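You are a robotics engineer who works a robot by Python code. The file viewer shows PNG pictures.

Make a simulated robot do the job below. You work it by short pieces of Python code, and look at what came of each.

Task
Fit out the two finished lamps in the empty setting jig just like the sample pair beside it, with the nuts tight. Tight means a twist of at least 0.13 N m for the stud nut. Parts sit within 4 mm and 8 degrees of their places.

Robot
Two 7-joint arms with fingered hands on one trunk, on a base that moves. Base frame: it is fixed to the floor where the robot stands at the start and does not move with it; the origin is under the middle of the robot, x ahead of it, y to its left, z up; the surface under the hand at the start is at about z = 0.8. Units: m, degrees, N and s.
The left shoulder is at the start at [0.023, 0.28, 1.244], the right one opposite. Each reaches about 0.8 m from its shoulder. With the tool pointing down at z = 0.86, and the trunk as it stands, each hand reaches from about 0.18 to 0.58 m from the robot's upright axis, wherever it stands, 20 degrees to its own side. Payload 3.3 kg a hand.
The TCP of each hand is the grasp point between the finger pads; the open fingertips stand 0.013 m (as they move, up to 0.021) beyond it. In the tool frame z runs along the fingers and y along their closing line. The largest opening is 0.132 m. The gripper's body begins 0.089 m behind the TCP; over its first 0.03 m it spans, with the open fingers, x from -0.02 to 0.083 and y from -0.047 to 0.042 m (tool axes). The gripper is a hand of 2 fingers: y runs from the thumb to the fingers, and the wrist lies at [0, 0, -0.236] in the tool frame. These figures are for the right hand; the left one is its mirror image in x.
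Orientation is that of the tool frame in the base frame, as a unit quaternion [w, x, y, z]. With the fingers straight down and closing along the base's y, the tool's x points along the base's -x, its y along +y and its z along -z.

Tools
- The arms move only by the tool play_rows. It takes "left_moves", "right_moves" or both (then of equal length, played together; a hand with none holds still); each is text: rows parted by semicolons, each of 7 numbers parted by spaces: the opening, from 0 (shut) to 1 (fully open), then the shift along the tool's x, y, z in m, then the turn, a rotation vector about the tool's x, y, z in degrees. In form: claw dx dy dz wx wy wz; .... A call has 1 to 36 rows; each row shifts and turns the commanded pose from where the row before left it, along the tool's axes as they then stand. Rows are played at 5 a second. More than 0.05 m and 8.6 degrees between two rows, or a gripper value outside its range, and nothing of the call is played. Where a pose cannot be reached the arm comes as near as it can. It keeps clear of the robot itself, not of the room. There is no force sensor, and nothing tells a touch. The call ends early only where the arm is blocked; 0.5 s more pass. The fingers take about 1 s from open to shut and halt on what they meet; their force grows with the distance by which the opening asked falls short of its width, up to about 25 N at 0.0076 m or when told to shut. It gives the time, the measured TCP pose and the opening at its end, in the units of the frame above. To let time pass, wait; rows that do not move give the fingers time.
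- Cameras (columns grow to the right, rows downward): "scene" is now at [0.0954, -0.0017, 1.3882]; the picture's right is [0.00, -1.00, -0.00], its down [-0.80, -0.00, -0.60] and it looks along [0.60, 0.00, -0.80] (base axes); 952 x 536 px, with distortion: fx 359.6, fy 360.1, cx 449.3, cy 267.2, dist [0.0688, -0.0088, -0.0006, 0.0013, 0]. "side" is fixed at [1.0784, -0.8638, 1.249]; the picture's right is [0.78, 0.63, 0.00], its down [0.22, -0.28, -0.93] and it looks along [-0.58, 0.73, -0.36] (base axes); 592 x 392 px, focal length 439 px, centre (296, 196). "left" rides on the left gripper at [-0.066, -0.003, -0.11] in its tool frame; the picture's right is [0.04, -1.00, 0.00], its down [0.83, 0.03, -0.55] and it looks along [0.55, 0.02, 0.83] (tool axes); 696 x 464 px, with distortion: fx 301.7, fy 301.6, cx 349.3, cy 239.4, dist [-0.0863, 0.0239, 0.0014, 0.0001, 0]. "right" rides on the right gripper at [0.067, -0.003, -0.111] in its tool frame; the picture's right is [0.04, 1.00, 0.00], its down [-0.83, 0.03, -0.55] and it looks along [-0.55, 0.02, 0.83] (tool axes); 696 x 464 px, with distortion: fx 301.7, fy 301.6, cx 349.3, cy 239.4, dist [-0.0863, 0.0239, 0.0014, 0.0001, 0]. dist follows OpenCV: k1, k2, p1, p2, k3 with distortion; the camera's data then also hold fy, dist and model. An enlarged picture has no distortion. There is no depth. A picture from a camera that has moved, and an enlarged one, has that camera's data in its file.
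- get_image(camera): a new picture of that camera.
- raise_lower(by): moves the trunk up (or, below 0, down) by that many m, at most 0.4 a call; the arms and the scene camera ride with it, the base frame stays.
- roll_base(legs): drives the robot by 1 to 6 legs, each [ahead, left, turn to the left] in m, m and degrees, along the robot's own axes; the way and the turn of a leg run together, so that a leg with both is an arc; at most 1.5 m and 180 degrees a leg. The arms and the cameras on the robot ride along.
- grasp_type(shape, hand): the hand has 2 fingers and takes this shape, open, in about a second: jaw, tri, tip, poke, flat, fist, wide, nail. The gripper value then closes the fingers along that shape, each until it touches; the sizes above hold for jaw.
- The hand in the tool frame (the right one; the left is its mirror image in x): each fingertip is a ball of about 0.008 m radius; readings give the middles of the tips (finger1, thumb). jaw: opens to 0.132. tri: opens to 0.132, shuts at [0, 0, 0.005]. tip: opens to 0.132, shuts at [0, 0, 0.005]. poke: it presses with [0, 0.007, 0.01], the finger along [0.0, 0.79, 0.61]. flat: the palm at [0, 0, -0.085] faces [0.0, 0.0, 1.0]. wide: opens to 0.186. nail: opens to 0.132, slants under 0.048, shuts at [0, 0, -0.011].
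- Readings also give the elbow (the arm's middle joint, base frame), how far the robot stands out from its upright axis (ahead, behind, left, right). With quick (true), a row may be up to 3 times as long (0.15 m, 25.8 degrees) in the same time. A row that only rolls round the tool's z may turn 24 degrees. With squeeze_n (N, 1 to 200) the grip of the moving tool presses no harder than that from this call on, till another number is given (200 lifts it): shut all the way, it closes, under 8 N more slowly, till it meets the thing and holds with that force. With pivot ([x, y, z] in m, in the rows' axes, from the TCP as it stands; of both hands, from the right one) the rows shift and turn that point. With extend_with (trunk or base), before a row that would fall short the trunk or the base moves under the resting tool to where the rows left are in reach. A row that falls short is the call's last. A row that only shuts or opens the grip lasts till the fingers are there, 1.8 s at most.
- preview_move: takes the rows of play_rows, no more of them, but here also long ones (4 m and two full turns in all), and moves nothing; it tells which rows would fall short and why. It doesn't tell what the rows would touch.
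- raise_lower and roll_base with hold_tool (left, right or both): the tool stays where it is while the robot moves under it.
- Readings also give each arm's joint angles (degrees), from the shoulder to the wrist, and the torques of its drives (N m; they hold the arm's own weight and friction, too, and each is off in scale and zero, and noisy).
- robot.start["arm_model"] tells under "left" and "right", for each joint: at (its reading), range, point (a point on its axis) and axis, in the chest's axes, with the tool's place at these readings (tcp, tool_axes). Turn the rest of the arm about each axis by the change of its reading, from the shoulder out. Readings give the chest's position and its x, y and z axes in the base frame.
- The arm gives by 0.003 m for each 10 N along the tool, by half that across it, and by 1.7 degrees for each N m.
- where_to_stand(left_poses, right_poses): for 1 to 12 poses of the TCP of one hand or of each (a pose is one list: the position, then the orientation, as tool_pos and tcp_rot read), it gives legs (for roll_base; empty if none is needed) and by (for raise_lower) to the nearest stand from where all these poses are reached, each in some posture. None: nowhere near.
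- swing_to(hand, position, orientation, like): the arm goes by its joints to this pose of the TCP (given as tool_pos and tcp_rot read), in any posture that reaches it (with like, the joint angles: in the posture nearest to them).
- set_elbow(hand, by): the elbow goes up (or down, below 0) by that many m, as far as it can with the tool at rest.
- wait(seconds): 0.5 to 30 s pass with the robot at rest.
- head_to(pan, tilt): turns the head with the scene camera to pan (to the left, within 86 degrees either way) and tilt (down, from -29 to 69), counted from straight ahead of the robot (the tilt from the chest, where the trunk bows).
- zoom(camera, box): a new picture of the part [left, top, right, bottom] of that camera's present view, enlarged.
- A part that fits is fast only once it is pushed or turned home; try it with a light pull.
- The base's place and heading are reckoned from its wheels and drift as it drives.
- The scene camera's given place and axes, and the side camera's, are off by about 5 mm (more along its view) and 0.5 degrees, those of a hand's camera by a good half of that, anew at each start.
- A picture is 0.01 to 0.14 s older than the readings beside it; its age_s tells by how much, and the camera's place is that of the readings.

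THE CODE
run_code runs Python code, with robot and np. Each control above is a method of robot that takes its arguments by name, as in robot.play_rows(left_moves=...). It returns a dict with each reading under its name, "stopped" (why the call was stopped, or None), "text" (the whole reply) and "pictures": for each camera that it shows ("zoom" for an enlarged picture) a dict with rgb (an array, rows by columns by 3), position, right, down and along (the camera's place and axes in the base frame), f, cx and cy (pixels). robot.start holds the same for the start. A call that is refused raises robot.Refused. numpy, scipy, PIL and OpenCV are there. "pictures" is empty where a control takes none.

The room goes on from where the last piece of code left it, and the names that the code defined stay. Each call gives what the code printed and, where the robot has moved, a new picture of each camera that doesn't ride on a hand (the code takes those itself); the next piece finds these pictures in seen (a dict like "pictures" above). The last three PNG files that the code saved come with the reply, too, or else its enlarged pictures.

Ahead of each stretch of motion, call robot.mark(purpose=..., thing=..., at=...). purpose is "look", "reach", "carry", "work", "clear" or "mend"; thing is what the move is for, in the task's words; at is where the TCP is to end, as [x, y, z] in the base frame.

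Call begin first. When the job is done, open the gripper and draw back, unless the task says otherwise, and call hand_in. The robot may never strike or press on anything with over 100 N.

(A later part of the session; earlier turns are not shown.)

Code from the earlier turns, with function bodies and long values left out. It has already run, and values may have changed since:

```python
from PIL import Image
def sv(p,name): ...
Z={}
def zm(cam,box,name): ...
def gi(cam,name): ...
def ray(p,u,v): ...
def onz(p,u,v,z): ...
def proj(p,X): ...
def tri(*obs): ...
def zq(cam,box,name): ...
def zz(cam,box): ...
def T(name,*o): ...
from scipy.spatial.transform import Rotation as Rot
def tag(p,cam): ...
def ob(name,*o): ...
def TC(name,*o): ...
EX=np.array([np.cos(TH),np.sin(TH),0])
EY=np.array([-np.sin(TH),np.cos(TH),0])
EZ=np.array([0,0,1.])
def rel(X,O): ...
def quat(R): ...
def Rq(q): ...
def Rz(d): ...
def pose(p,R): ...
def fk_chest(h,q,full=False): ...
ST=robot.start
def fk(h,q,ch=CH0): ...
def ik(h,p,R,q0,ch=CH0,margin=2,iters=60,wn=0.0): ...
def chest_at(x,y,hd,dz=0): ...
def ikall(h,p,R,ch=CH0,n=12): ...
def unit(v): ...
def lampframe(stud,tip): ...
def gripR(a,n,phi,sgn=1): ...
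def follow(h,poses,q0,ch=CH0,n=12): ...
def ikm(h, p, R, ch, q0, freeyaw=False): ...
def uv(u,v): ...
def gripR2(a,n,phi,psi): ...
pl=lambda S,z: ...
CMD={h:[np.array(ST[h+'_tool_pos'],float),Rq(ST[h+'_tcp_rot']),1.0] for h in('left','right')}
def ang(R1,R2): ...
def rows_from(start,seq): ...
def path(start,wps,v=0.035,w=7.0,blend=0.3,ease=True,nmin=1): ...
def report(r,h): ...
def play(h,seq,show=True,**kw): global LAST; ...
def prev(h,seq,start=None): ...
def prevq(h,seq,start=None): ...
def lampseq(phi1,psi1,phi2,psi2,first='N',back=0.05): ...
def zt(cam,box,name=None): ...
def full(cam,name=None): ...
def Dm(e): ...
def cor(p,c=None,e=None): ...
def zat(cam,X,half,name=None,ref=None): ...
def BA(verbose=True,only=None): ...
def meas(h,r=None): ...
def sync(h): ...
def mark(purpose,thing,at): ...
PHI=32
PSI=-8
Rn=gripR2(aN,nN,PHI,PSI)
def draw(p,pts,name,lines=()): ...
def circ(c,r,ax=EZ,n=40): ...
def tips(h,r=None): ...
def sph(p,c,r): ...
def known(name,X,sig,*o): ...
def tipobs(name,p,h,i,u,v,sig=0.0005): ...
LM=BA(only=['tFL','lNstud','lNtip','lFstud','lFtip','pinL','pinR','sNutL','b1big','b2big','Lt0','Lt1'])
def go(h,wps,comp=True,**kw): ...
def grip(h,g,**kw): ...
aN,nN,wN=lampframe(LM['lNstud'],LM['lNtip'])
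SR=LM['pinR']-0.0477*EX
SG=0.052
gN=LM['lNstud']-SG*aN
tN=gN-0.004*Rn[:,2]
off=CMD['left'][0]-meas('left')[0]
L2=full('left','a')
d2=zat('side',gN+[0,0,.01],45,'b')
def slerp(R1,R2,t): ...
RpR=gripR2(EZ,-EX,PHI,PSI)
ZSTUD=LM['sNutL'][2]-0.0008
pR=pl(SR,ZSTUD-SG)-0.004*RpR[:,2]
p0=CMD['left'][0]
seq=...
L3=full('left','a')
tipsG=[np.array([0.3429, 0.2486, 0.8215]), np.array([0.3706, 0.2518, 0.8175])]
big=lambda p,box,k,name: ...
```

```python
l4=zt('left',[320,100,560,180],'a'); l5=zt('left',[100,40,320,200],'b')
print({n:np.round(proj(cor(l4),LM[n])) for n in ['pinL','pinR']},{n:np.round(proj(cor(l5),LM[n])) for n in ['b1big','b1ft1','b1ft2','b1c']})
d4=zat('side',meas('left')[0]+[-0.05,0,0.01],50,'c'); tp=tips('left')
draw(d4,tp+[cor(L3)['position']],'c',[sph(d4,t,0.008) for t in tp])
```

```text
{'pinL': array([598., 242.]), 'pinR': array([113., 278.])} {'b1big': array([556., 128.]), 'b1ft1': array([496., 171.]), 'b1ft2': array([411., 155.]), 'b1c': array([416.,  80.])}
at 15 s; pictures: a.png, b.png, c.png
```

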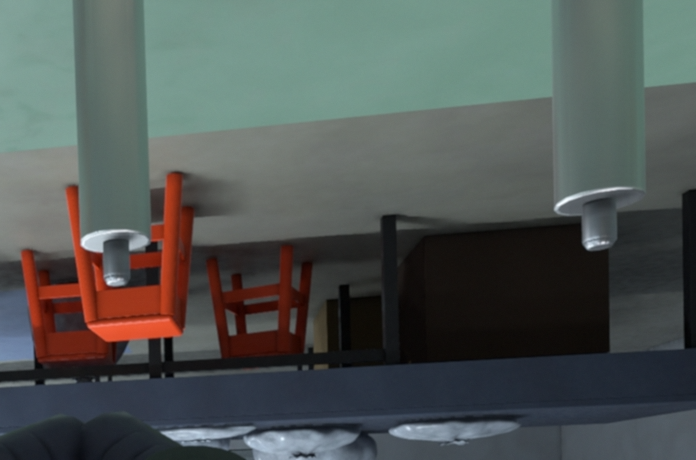

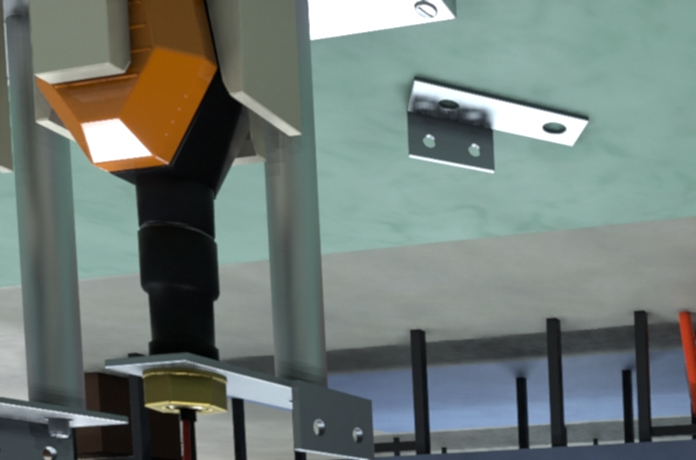

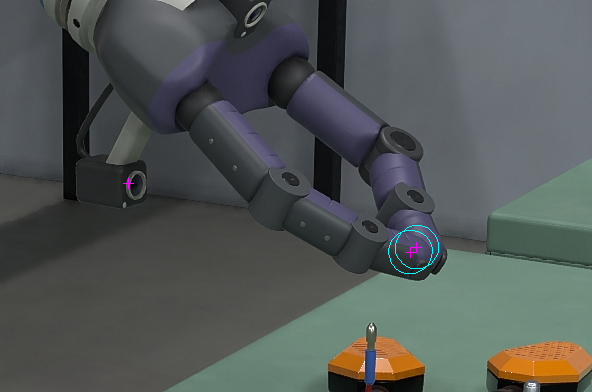

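```python
ob('pinR',(l4,117,283)); ob('pinL',(l4,599,244)); ob('b1big',(l5,554,128)); ob('b1ft1',(l5,494,171)); ob('b1ft2',(l5,409,156)); ob('b1c',(l5,415,78)); ob('sFL',(l5,426,9))
ob('lFstud',(L2,543,318.5))
LM=BA(only=['tFL','lNstud','lNtip','lFstud','lFtip','pinL','pinR','sNutL','b1big','b2big','Lt0','Lt1'])
X=TC('stud end in grip',(L2,350.3,335.5),(d2,238.75,222)); print(X-LM['lNstud'])
s5=zat('scene',[0.41,0.22,0.82],80,'a'); d5=zat('side',[0.41,0.23,0.82],33,'b'); 
big(L2,(270,0,650,250),3,'c')
```

```text
scene [ 1.1899 -1.604   9.5771] [-0.069  -0.1984  0.0569]
side [-2.1362  1.1405 -6.2958] [-0.3918 -0.0958  0.1659]
left [-1.0043  1.1645 -7.3683] [-0.0125 -0.0208 -0.0869]
right [-0.4593 -1.7661 -3.7708] [-0.0137 -0.1351  0.0842]
ep 1 [ 0.373   0.3877 -0.0793] [ 0.0096 -0.0124  0.0335]
tFL [ 0.4759 -0.2186  0.8041] [0.3, 0.1, 0.4, 0.1]
lNstud [0.3644 0.1973 0.8265] [0.2, 0.8, 0.3, 0.0, 0.2, 0.2]
lNtip [0.3733 0.1339 0.8347] [0.1, 0.4, 0.4, 0.3, 0.1, 0.2]
lFstud [0.4442 0.2158 0.8264] [0.0, 0.5, 0.6, 0.1, 0.2, 0.2, 1.3]
lFtip [0.4528 0.1519 0.8348] [0.2, 0.5, 0.3, 0.1, 0.2]
pinL [0.6171 0.041  0.9534] [0.4, 0.4, 0.1]
pinR [ 0.6307 -0.0573  0.9536] [0.9, 0.2, 0.4, 0.6]
sNutL [ 0.6665 -0.2241  0.9576] [0.2, 0.2, 0.1]
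b1big [ 0.8216 -0.1509  0.8012] [0.2, 0.3, 0.7, 0.6, 0.4]
b2big [ 0.6643 -0.4969  0.8013] [0.2, 0.2, 0.3]
Lt0 [0.3383 0.2221 0.8676] [0.3]
Lt1 [0.3925 0.2287 0.8593] [0.2]
stud end in grip [0.3611 0.1972 0.8293] [1.2 1.2]
[-0.0032 -0.0001  0.0028]
at 15 s; pictures: a.png, b.png, c.png
```

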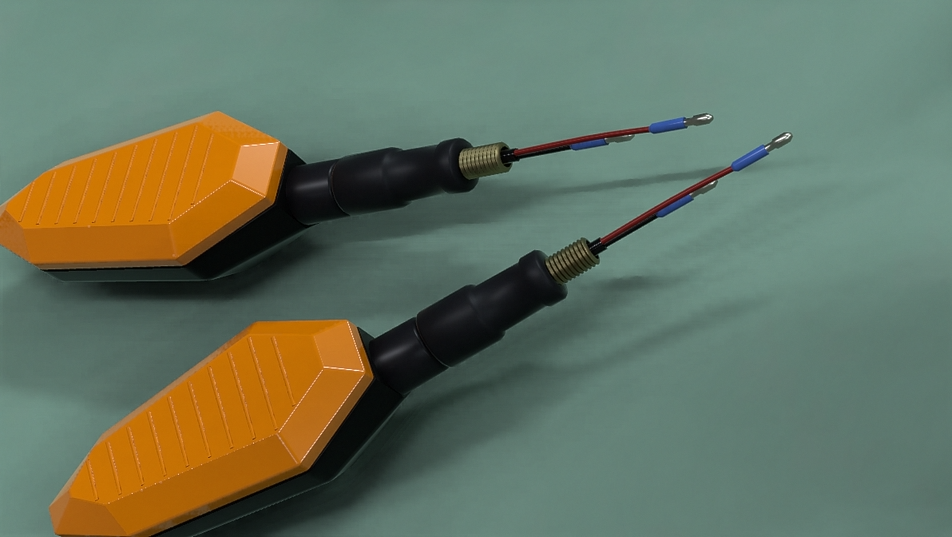

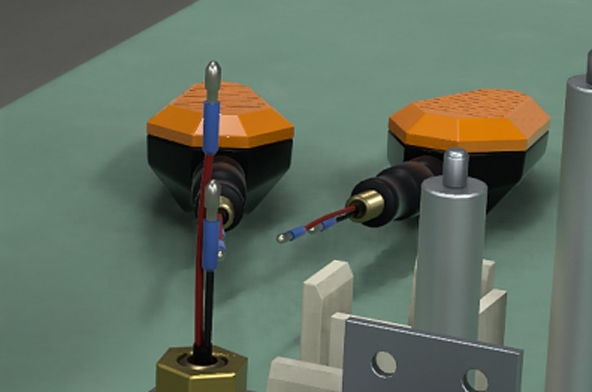

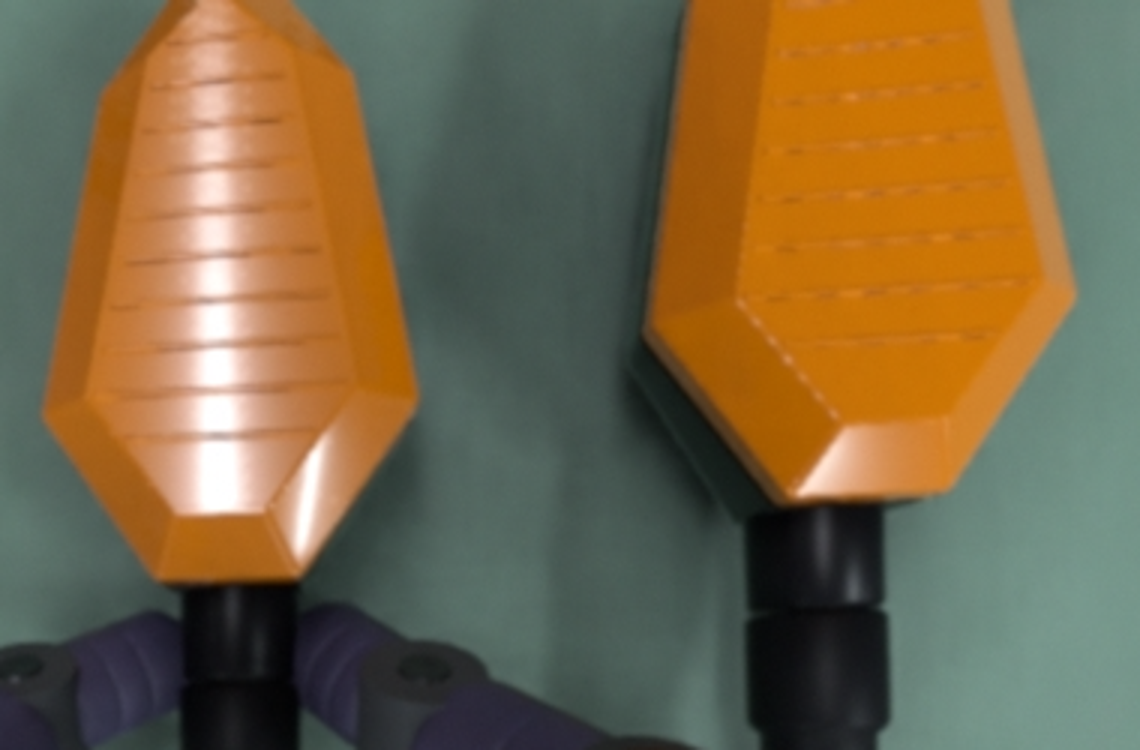

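```python
def camtool(h):
    # corrected hand camera in the tool frame (full picture)
    p=Z['L0'] if h=='left' else Z['R0']; q=cor(p); P=np.array(ST[h+'_tool_pos']); R=Rq(ST[h+'_tcp_rot'])
    o={k:v for k,v in q.items() if k!='rgb'}
    o['position']=R.T@(q['position']-P)
    for k in('right','down','along'): o[k]=R.T@q[k]
    return o
ct=camtool('left'); print(ct['position'])
def onx(c,u,v,x): o,d=ray(c,u,v); return o+d*(x-o[0])/d[0]
for nm,pp,tp in [('132',[(182,236),(167,286),(530,221),(540,273)],(.0735,.0049)),('38',[(253,225),(198,277),(443,220),(522,266)],(.0269,.0051)),('14',[(276,223),(221,270),(412,223),(492,260)],(.0147,.0041))]:
    X=[onx(ct,u,v,x) for (u,v),x in zip(pp,[-.0095,-.0115,-.0095,-.0115])]
    print(nm,[np.round(x[1:]*1000,1) for x in X],'link',np.hypot(X[0][1]-tp[0],X[0][2]-tp[1]),np.linalg.norm(X[0]-X[1]))
zs=LM['lNstud'][2]; zt_=LM['lNtip'][2]
print(onz(cor(s5),506,156,zs),LM['lFstud'],onz(cor(s5),713,117,zt_),LM['lFtip'])
nS=onz(cor(s5),590,251,zs); nT=onz(cor(s5),791,136,zt_); print(nS,nT,np.linalg.norm(nS-nT))
aN,nN,wN=lampframe(nS,nT); aF,nF,wF=lampframe(LM['lFstud'],LM['lFtip']); print(aN,np.degrees(np.arctan2(aN[1],aN[0])))
def outline(S,a,n,w,nn=0.0144):
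    prof=[(0.063,0.010),(0.0855,0.0255),(0.134,0.016),(0.153,0.003)]
    P=[S-s*a+nn*n+h*w for s,h in prof]+[S-s*a+nn*n-h*w for s,h in prof[::-1]]; return P+[P[0]]
draw(s5,[],'a',[outline(nS,aN,nN,wN),outline(LM['lFstud'],aF,nF,wF),outline(nS,aN,nN,wN,-0.001),outline(LM['lFstud'],aF,nF,wF,-0.001)])
draw(d5,[],'b',[outline(nS,aN,nN,wN),outline(LM['lFstud'],aF,nF,wF),outline(nS,aN,nN,wN,-0.001),outline(LM['lFstud'],aF,nF,wF,-0.001)])
```

```text
[-0.0688 -0.0024 -0.1178]
132 [array([ 65. , -21.9]), array([ 54.1, -53. ]), array([-70. , -19.3]), array([-55.8, -52.2])] link 0.028073574122830194 0.033050122002752834
38 [array([ 38.3, -15.5]), array([ 46. , -49.2]), array([-36.5, -16.7]), array([-52. , -48.7])] link 0.023574032707112672 0.03457245229284287
14 [array([ 29.2, -14.6]), array([ 39.8, -46. ]), array([-24.1, -18.2]), array([-44.1, -45.3])] link 0.023676695399088933 0.0332351111053332
[0.4442 0.2156 0.8265] [0.4442 0.2158 0.8264] [0.4531 0.1521 0.8347] [0.4528 0.1519 0.8348]
[0.4117 0.1811 0.8265] [0.4464 0.127  0.8347] 0.06477237670560447
[ 0.5369 -0.8339  0.1274] -57.224535377841505
at 15 s; pictures: a.png, b.png
```

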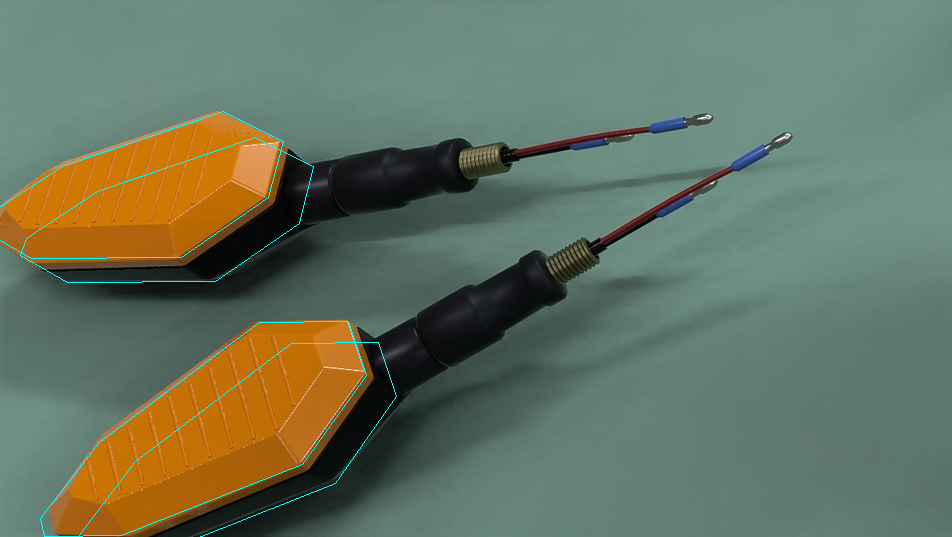

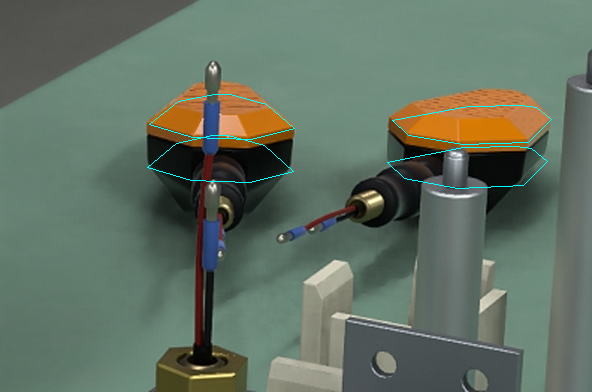

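```python
SR=LM['pinR']-0.0477*EX; SL=LM['pinL']-0.0477*EX; ZSTUD=LM['sNutL'][2]-0.0008
SG=0.092; NG=0.0062; PHI=32
Rn=gripR(aN,nN,PHI); Rf=gripR(aF,nF,PHI); Rp=gripR(EZ,-EX,PHI)
gN=nS-SG*aN+NG*nN; gF=LM['lFstud']-SG*aF+NG*nF
tN=gN-0.005*Rn[:,2]; tF=gF-0.005*Rf[:,2]
def nestT(S,z): return pl(S,z)-NG*EX-0.005*Rp[:,2]
gO=0.061/0.132
wp=[(np.array([0.45,0.12,0.99]),slerp(CMD['left'][1],Rn,0.6),gO),(tN-0.10*Rn[:,2],Rn,gO),(tN,Rn,gO),(tN+[0,0,.07],Rn,0),(nestT(SR,0.955),Rp,0),(nestT(SR,0.886),Rp,0),(nestT(SR,0.886)-0.05*Rp[:,2],Rp,0),
    (tF-0.08*Rf[:,2],Rf,0),(tF,Rf,0),(tF+[0,0,.07],Rf,0),(nestT(SL,0.955),Rp,0),(nestT(SL,0.886),Rp,0),(nestT(SL,0.886)-0.05*Rp[:,2],Rp,0)]
print(prevq('left',wp))
```

```text
every row is in reach
at 15 s; pictures: scene, side
```

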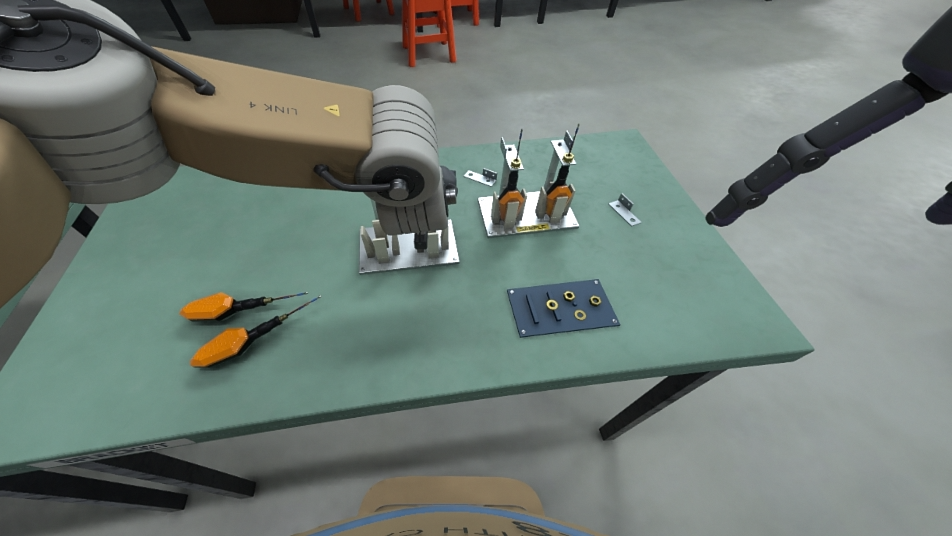

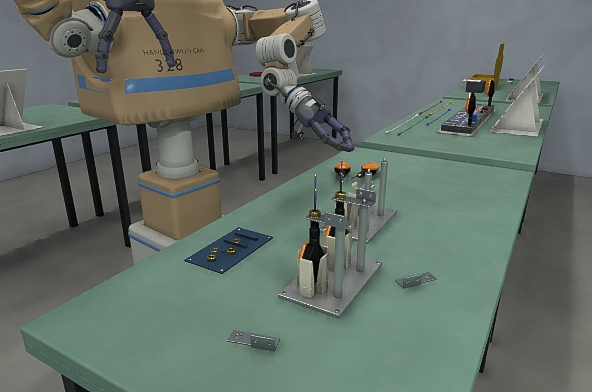

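```python
mark('mend','near lamp',tN)
seq=path(CMD['left'],[(np.array([0.45,0.11,0.99]),slerp(CMD['left'][1],Rn,0.6),gO),(tN-0.10*Rn[:,2],Rn,gO),(tN-0.04*Rn[:,2],Rn,gO)],v=0.038,w=7.2,blend=0.45)
r=play('left',seq)
L4=full('left'); tp=tips('left')
draw(L4,[gN+0.0245*wN,gN-0.0245*wN,nS,nT,LM['lFstud']]+tp,'a',[sph(L4,t,0.008) for t in tp]+[outline(nS,aN,nN,wN),outline(LM['lFstud'],aF,nF,wF)])
d6=zat('side',gN+[0,0,.02],45); draw(d6,tp+[gN+0.0245*wN,gN-0.0245*wN],'b',[sph(d6,t,0.008) for t in tp])
```

```text
left t 18.5 stopped None pos [0.3701 0.2423 0.8647] err mm [-1.9 -0.3  2.9] rot err [ 0.01 -0.05 -0.29] width 0.0595
   q [99.1, 16.4, -135.0, 82.3, -73.6, 16.0, 3.7] tau [11.05, -0.42, 5.21, -1.93, -0.57, -0.05, 0.03] tips [[-0.0003, 0.0373, 0.0044], [-0.0003, -0.0386, 0.0055]]
at 18 s; pictures: scene, side, a.png, b.png
```

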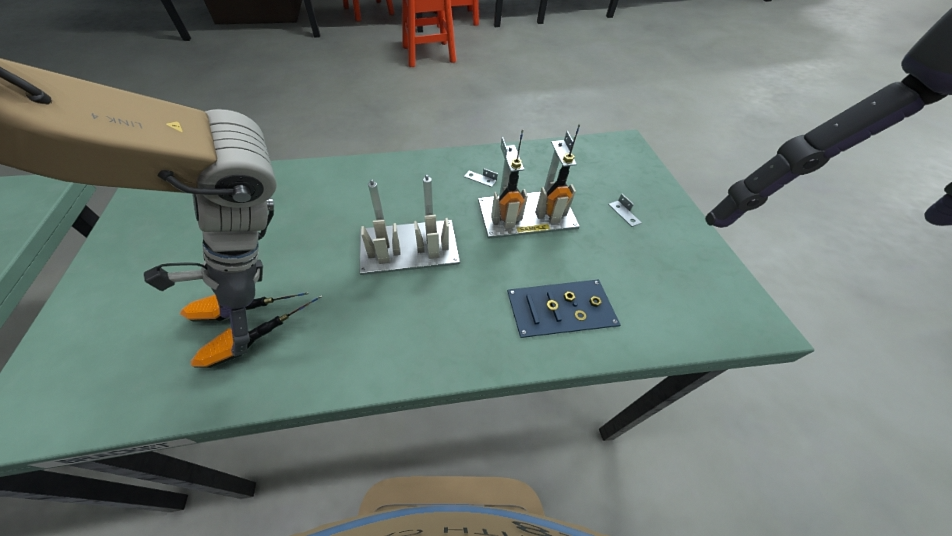

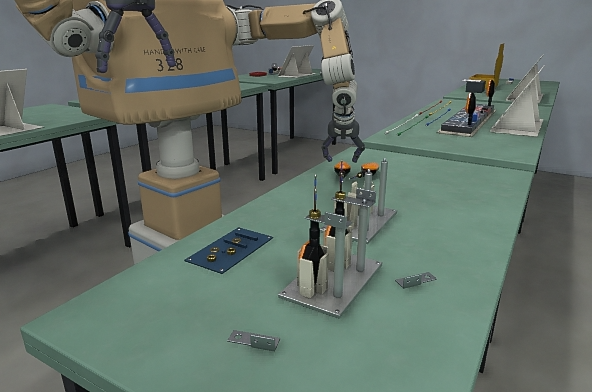

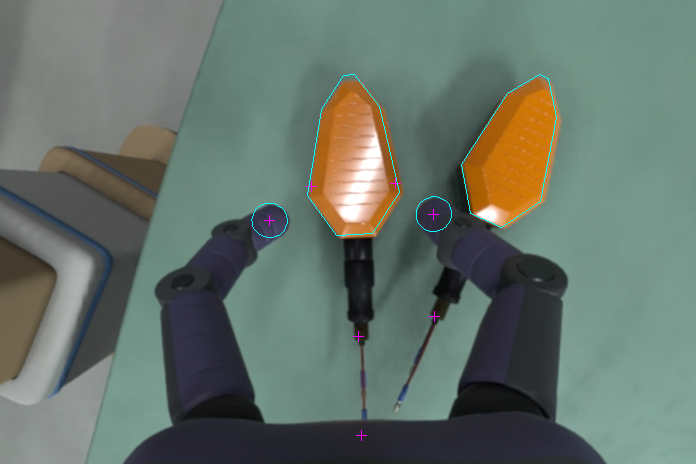

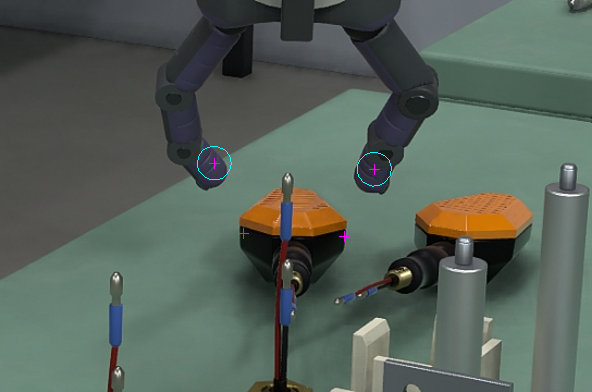

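```python
off=CMD['left'][0]-meas('left')[0]
r=play('left',path(CMD['left'],[(tN+0.6*off,Rn,gO)],v=0.016))
r=grip('left',0,squeeze_n=12)
tp=tips('left'); print(tp,gN)
L5=full('left'); draw(L5,[nS,nT]+tp,'a',[sph(L5,t,0.008) for t in tp]+[outline(nS,aN,nN,wN),outline(LM['lFstud'],aF,nF,wF)])
d7=zat('side',gN+[0,0,.01],35); draw(d7,tp,'b',[sph(d7,t,0.008) for t in tp])
```

```text
left t 20.0 stopped None pos [0.3645 0.2574 0.8253] err mm [0.4 0.5 1.6] rot err [ 0.01 -0.05 -0.29] width 0.0595
   q [94.1, 17.6, -136.7, 79.7, -70.1, 12.5, 2.7] tau [10.8, -0.29, 4.61, -1.81, -0.53, 0.04, 0.0] tips [[-0.0003, 0.0373, 0.0044], [-0.0003, -0.0386, 0.0055]]
left t 21.2 stopped None pos [0.3648 0.2572 0.8248] err mm [0.7 0.3 1.1] rot err [ 0.01 -0.05 -0.29] width 0.0447
   q [94.0, 17.5, -136.7, 79.5, -70.0, 12.5, 2.6] tau [10.62, -0.72, 4.32, -2.27, -0.61, 0.05, 0.03] tips [[-0.0001, 0.0312, 0.0052], [-0.0003, -0.0302, 0.0048]]
[array([0.3372, 0.2424, 0.82  ]), array([0.389 , 0.2754, 0.8205])] [0.3618 0.2584 0.8209]
at 21 s; pictures: scene, side, a.png, b.png
```

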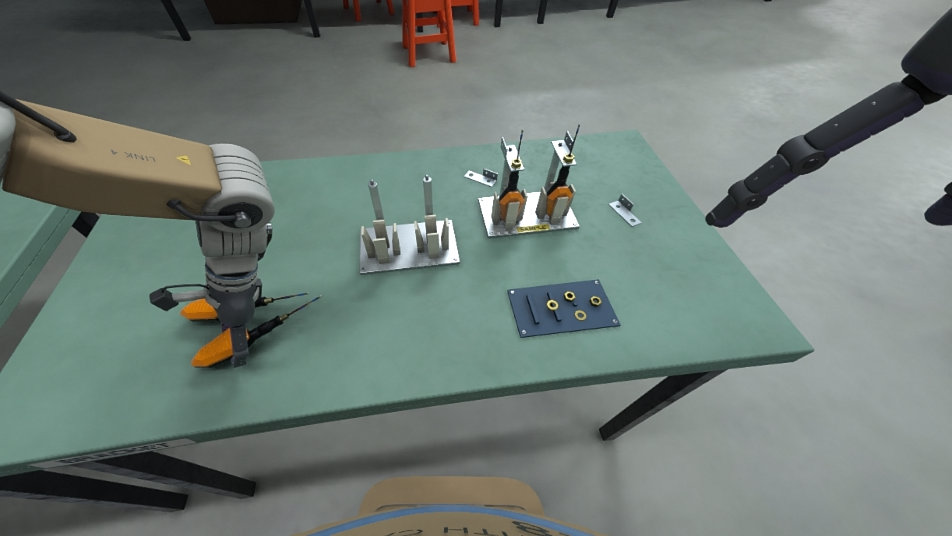

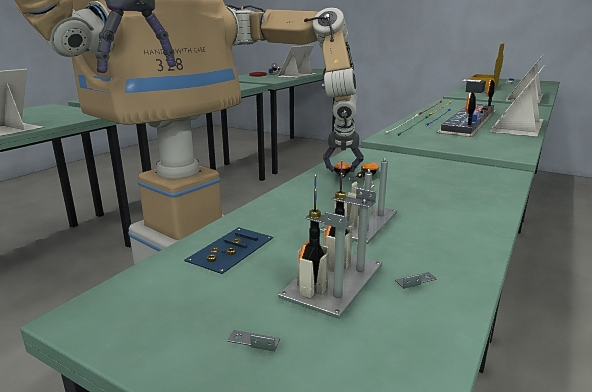

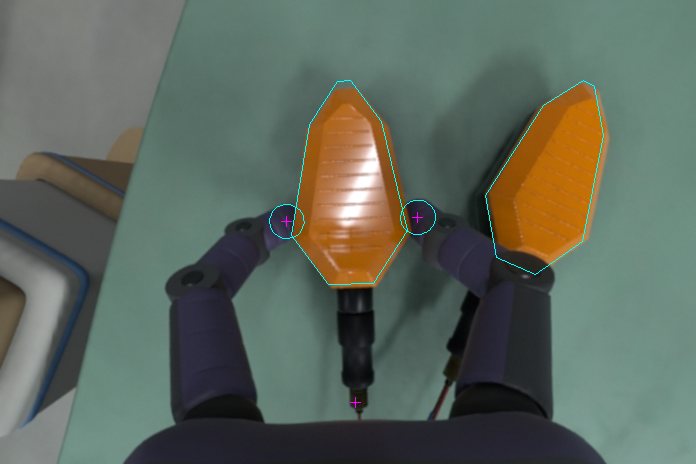

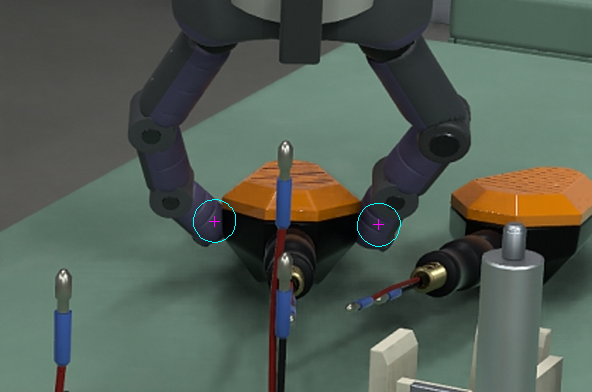

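```python
mark('carry','near lamp',nestT(SR,0.889))
p0=CMD['left'][0].copy()
r=play('left',path(CMD['left'],[(p0+[0,0,0.05],Rn,0)],v=0.016))
L6=full('left')
Image.fromarray(np.hstack([L5['rgb'][40:440,230:480],L6['rgb'][40:440,230:480]])).resize((1000,800),Image.BICUBIC).save('a.png')
d8=zat('side',gN+[0,0,.05],45,'b')
```

```text
left t 22.5 stopped None pos [0.3635 0.257  0.8762] err mm [-0.7  0.1  2.4] rot err [-0.03 -0.18 -0.15] width 0.0447
   q [101.3, 20.1, -134.1, 86.4, -75.0, 14.7, 3.6] tau [9.94, -1.14, 4.79, -2.39, -0.74, 0.16, -0.04] tips [[-0.0001, 0.0312, 0.0052], [-0.0003, -0.0302, 0.0048]]
at 23 s; pictures: scene, side, a.png, b.png
```

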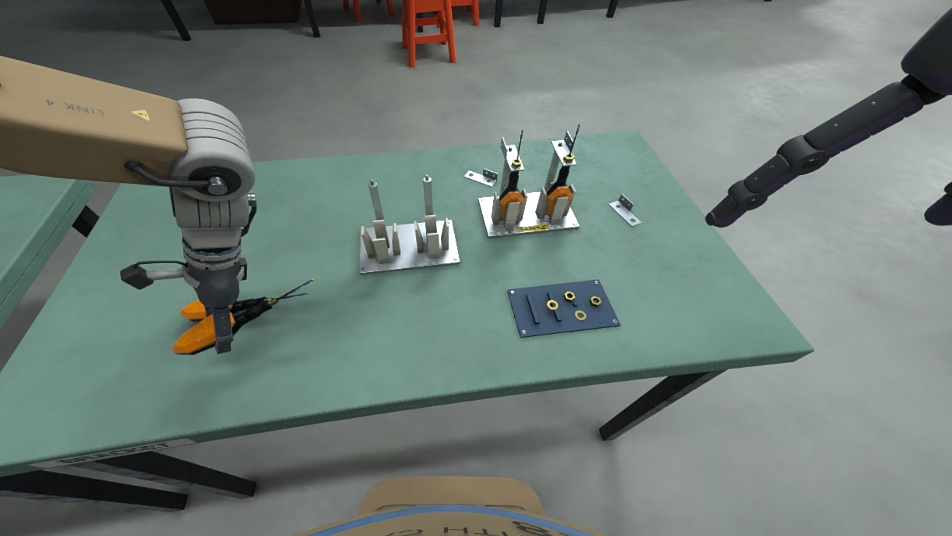

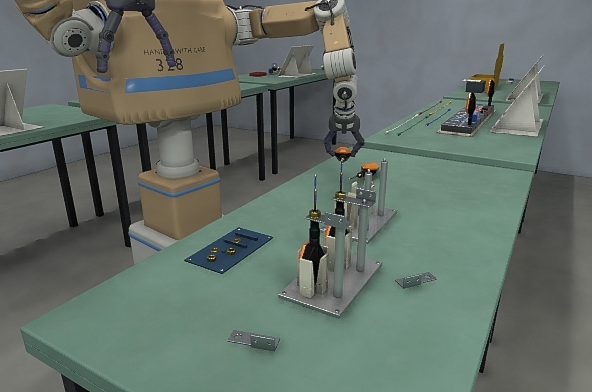

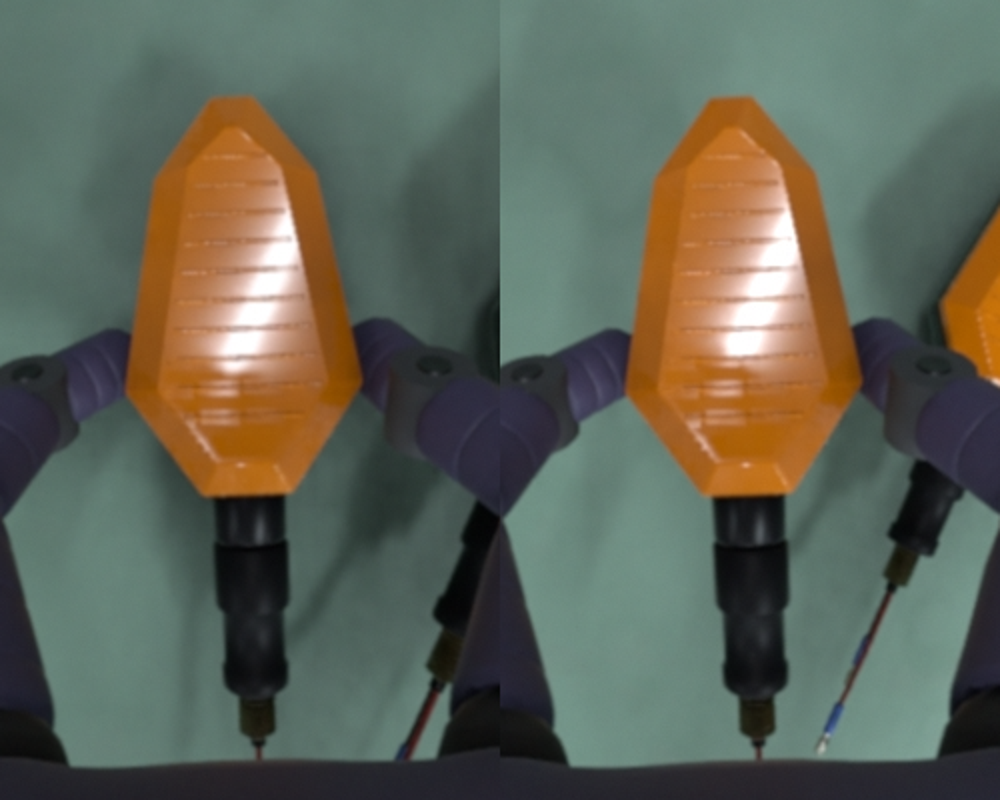

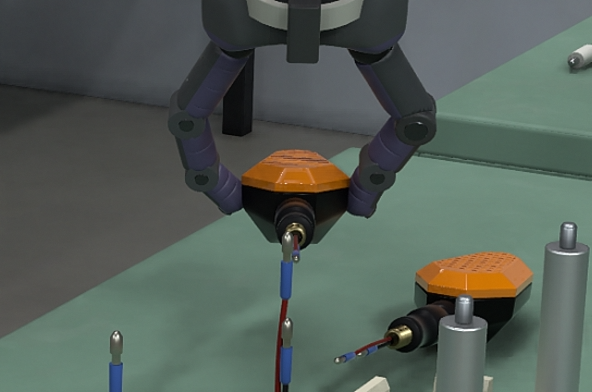

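```python
p0=CMD['left'][0].copy()
seq=path(CMD['left'],[(np.array([0.44,0.13,0.955]),slerp(Rn,Rp,0.5),0),(nestT(SR,0.953),Rp,0)],v=0.03,w=6.8,blend=0.5)
print(len(seq),prevq('left',seq))
r=play('left',seq)
def heldlamp(h='left',sg=SG,ng=NG):
    p,R=meas(h); G=gripR(EZ,-EX,PHI); a=R@G.T@EZ; n=R@G.T@(-EX); w=np.cross(n,a); g=p+0.005*R[:,2]
    return g+sg*a-ng*n,a,n,w
S_,a_,n_,w_=heldlamp()
L7=full('left'); draw(L7,[S_,pl(SR,0.879),LM['pinR']],'a',[outline(S_,a_,n_,w_)])
d9=zat('side',pl(SR,0.99),100); draw(d9,[S_,S_+0.0645*a_,pl(SR,0.879)],'b',[outline(S_,a_,n_,w_),[pl(SR,0.85),pl(SR,1.12)]])
s9=zat('scene',pl(SR,0.98),110); draw(s9,[S_,S_+0.0645*a_,pl(SR,0.879)],'c',[outline(S_,a_,n_,w_)])
```

```text
17 every row is in reach
left t 27.0 stopped None pos [ 0.5715 -0.0658  0.9585] err mm [-1.6 -0.5  2.9] rot err [-0.18  0.22 -0.23] width 0.0443
   q [92.0, -15.0, -117.5, 68.2, -68.1, -46.9, 94.7] tau [10.96, -0.23, 5.73, -2.35, -0.2, -0.86, 0.03] tips [[-0.0001, 0.0312, 0.0052], [-0.0003, -0.0302, 0.0048]]
at 27 s; pictures: scene, side, a.png, b.png, c.png
```

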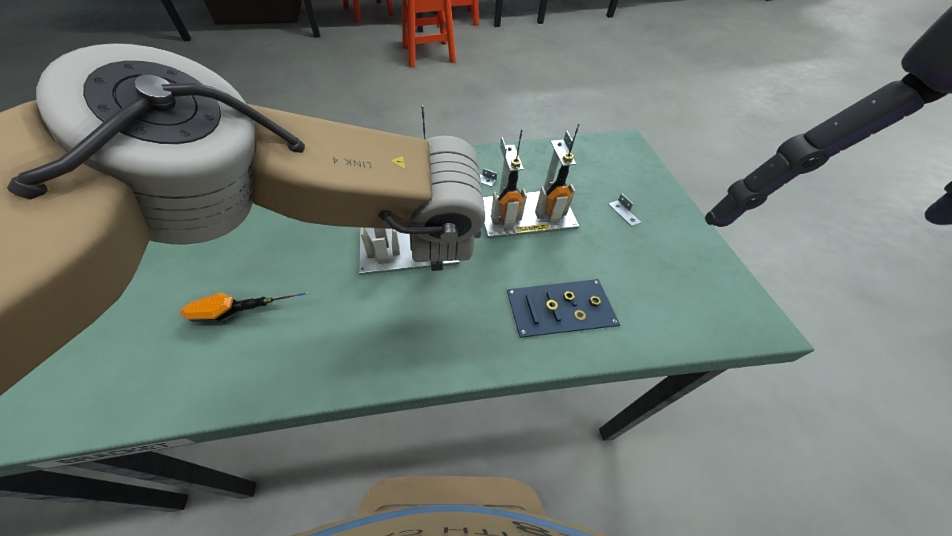

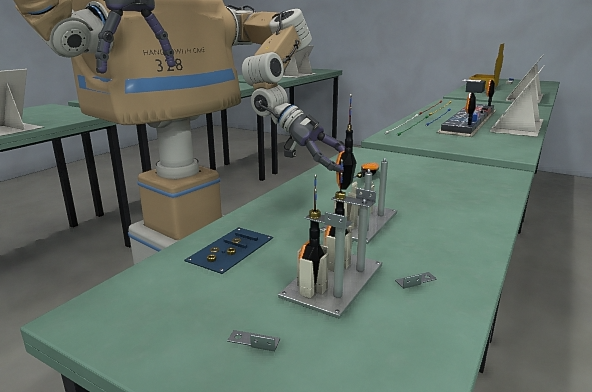

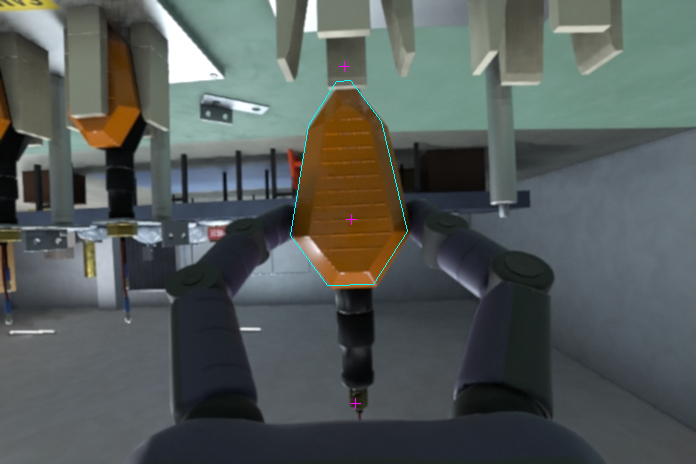

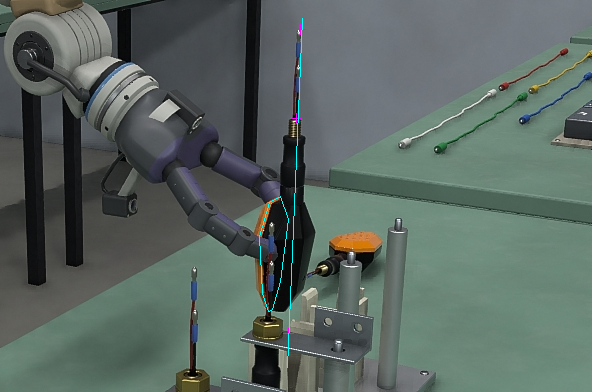

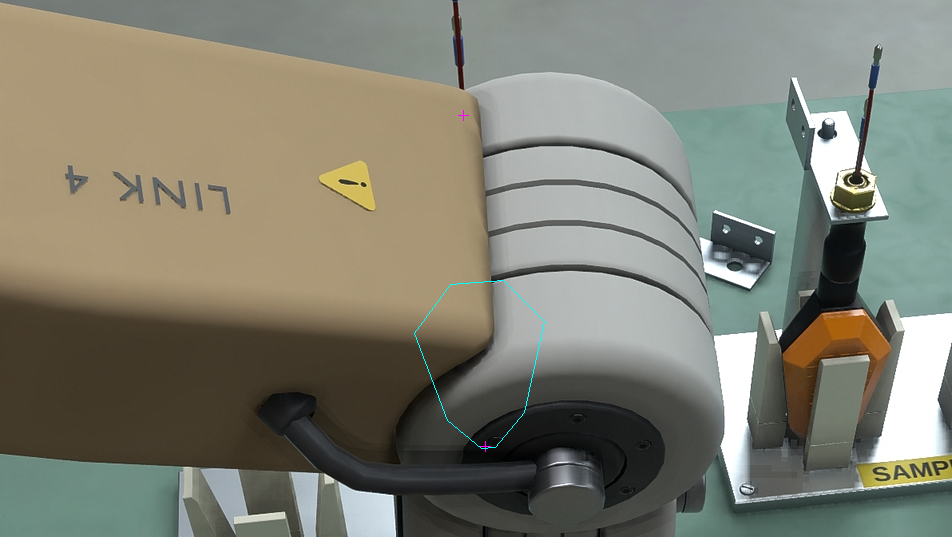

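```python
print(rel(S_,pl(SR,0.9568)),a_)
d=np.array([0.0,0,0])+0.0012*EX+0.0005*EY
off=CMD['left'][0]-meas('left')[0]
tgt=nestT(SR,0.889)+d+off*np.array([0.8,0.8,0.7])
seq=path(CMD['left'],[(tgt+[0,0,0.045],Rp,0),(tgt,Rp,0)],v=0.012,blend=0.4)
print(len(seq),prevq('left',seq))
r=play('left',seq)
S_,a_,n_,w_=heldlamp(); print(rel(S_,pl(SR,0.9568)),a_); tp=tips('left'); print(tp)
l8=zt('left',[230,60,470,300]); draw(l8,[S_,pl(SR,0.879)]+tp,'a',[outline(S_,a_,n_,w_)])
d9=zat('side',pl(SR,0.94),70); draw(d9,[S_,S_+0.0645*a_],'b',[[pl(SR,0.85),pl(SR,1.12)]])
```

```text
[-1.2458 -0.0942 91.0465] [0.0039 0.0031 1.    ]
8 every row is in reach
left t 28.9 stopped None pos [ 0.574  -0.0639  0.8908] err mm [-1.4  0.4  1.2] rot err [-0.08  0.07  0.09] width 0.0443
   q [80.0, -14.0, -117.8, 59.2, -54.6, -54.4, 80.3] tau [10.69, -2.0, 5.45, -1.73, 0.07, -0.8, -0.03] tips [[-0.0001, 0.0312, 0.0052], [-0.0003, -0.0302, 0.0048]]
[ 1.2545  1.3909 23.3776] [0.0013 0.0014 1.    ]
[array([ 0.5827, -0.0942,  0.888 ]), array([ 0.5737, -0.0334,  0.888 ])]
at 29 s; pictures: scene, side, a.png, b.png
```

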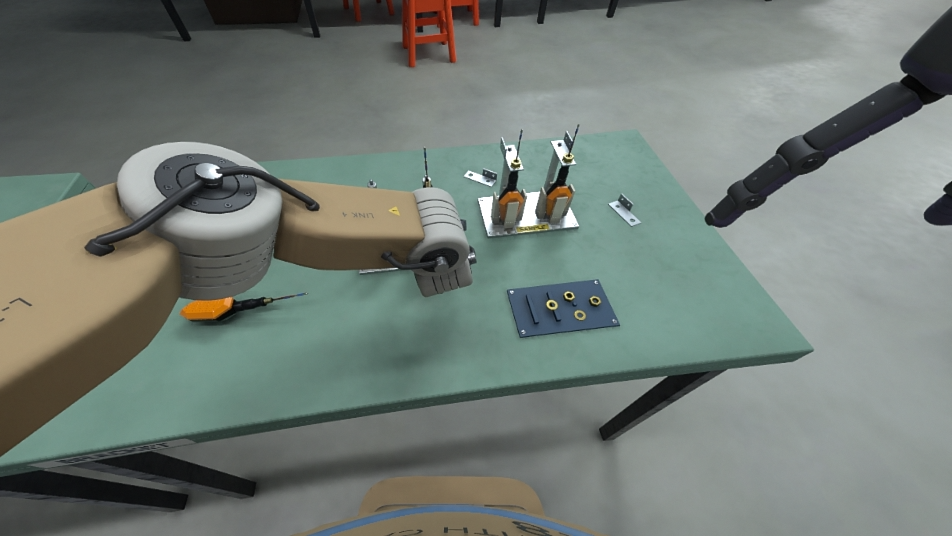

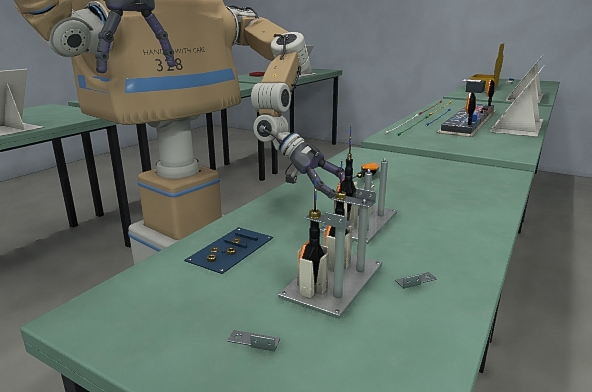

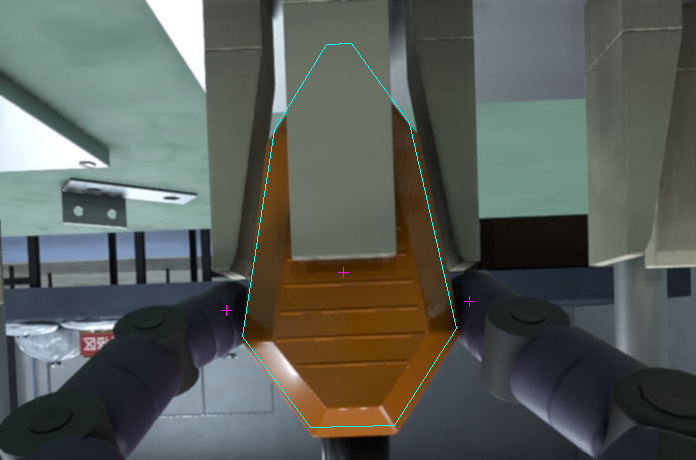

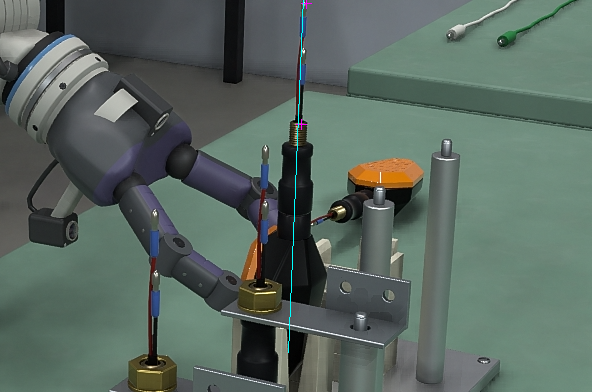

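```python
mark('clear','near lamp',CMD['left'][0])
P,R,_=CMD['left']
r=play('left',[(P,R,w/0.132) for w in (0.0445,0.048,0.0515,0.055,0.061)])
l8=zt('left',[200,40,500,340],'a')
d9=zat('side',pl(SR,0.96),50); draw(d9,[pl(SR,ZSTUD),pl(SR,ZSTUD+0.0645)],'b')
s9=zat('scene',pl(SR,0.99),50); draw(s9,[pl(SR,ZSTUD),pl(SR,ZSTUD+0.0645)],'c')
```

```text
left t 30.5 stopped None pos [ 0.5739 -0.0639  0.8911] err mm [-1.5  0.4  1.5] rot err [-0.02  0.18 -0.27] width 0.0608
   q [80.0, -13.9, -117.8, 59.3, -54.7, -54.4, 80.3] tau [10.41, -1.91, 5.6, -1.74, 0.04, -0.72, 0.02] tips [[0.0002, 0.0373, 0.0047], [-0.0004, -0.0389, 0.0045]]
at 31 s; pictures: scene, side, a.png, b.png, c.png
```

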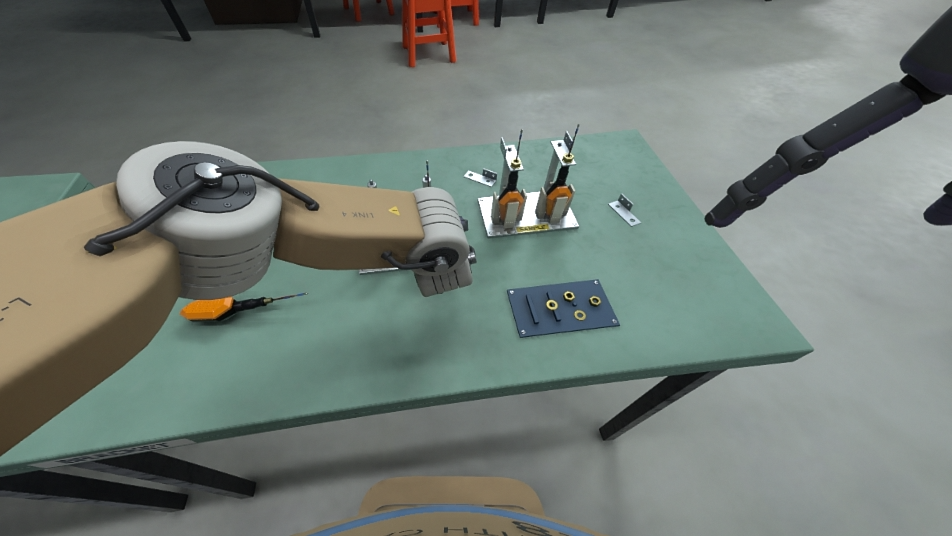

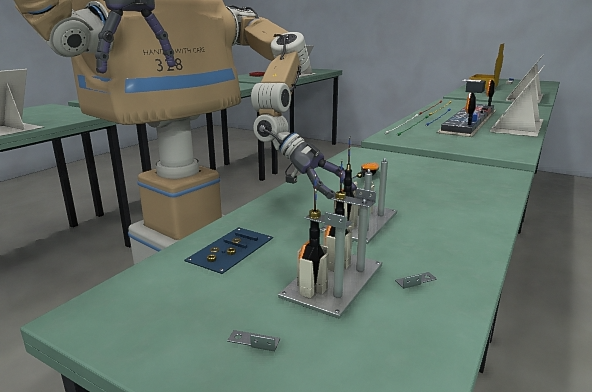

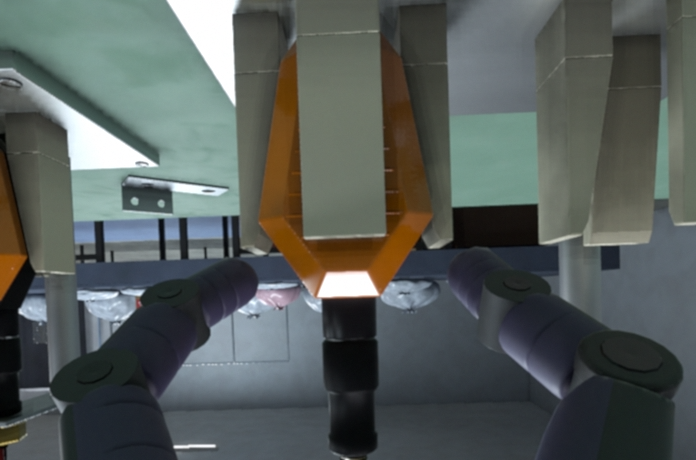

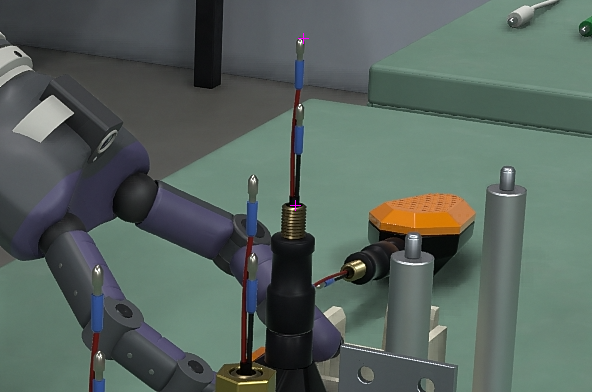

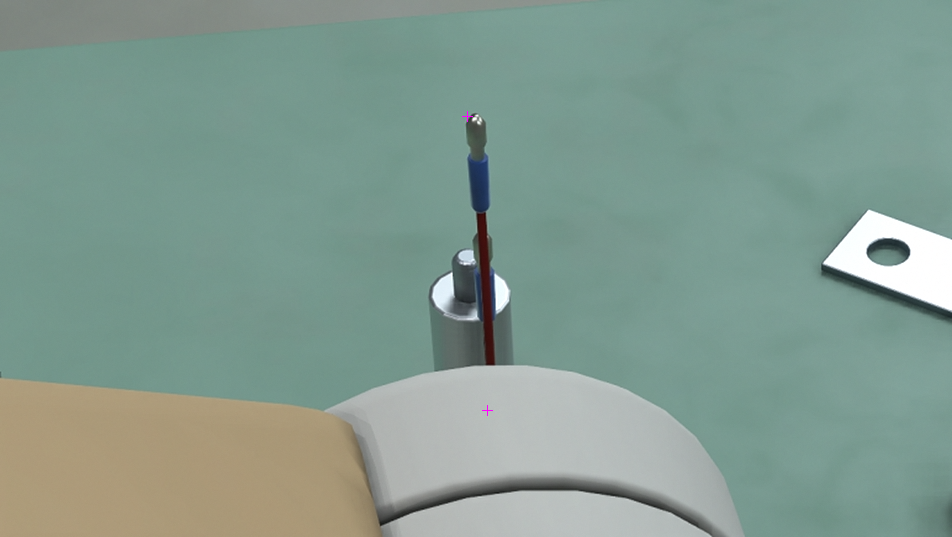

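```python
mark('reach','far lamp',tF)
P=CMD['left'][0].copy()
seq=path(CMD['left'],[(P-0.055*Rp[:,2],Rp,gO),(np.array([0.47,0.11,0.965]),slerp(Rp,Rf,0.55),gO),(tF-0.10*Rf[:,2],Rf,gO),(tF-0.04*Rf[:,2],Rf,gO)],v=0.035,w=7.2,blend=0.45)
t=prevq('left',seq); print(len(seq),t)
if t.startswith('every'):
    r=play('left',seq)
    L4=full('left'); tp=tips('left')
    draw(L4,[LM['lFstud']]+tp,'a',[sph(L4,t,0.008) for t in tp]+[outline(LM['lFstud'],aF,nF,wF)])
```

```text
21 every row is in reach
left t 35.9 stopped None pos [0.433  0.2895 0.8637] err mm [-1.5  1.   2.2] rot err [-0.15  0.12  0.19] width 0.0604
   q [99.2, 18.2, -138.1, 75.0, -69.8, 7.9, -27.2] tau [10.74, -1.39, 4.58, -3.22, -0.56, -0.03, 0.02] tips [[0.0002, 0.0373, 0.0047], [-0.0004, -0.0389, 0.0045]]
at 36 s; pictures: scene, side, a.png
```

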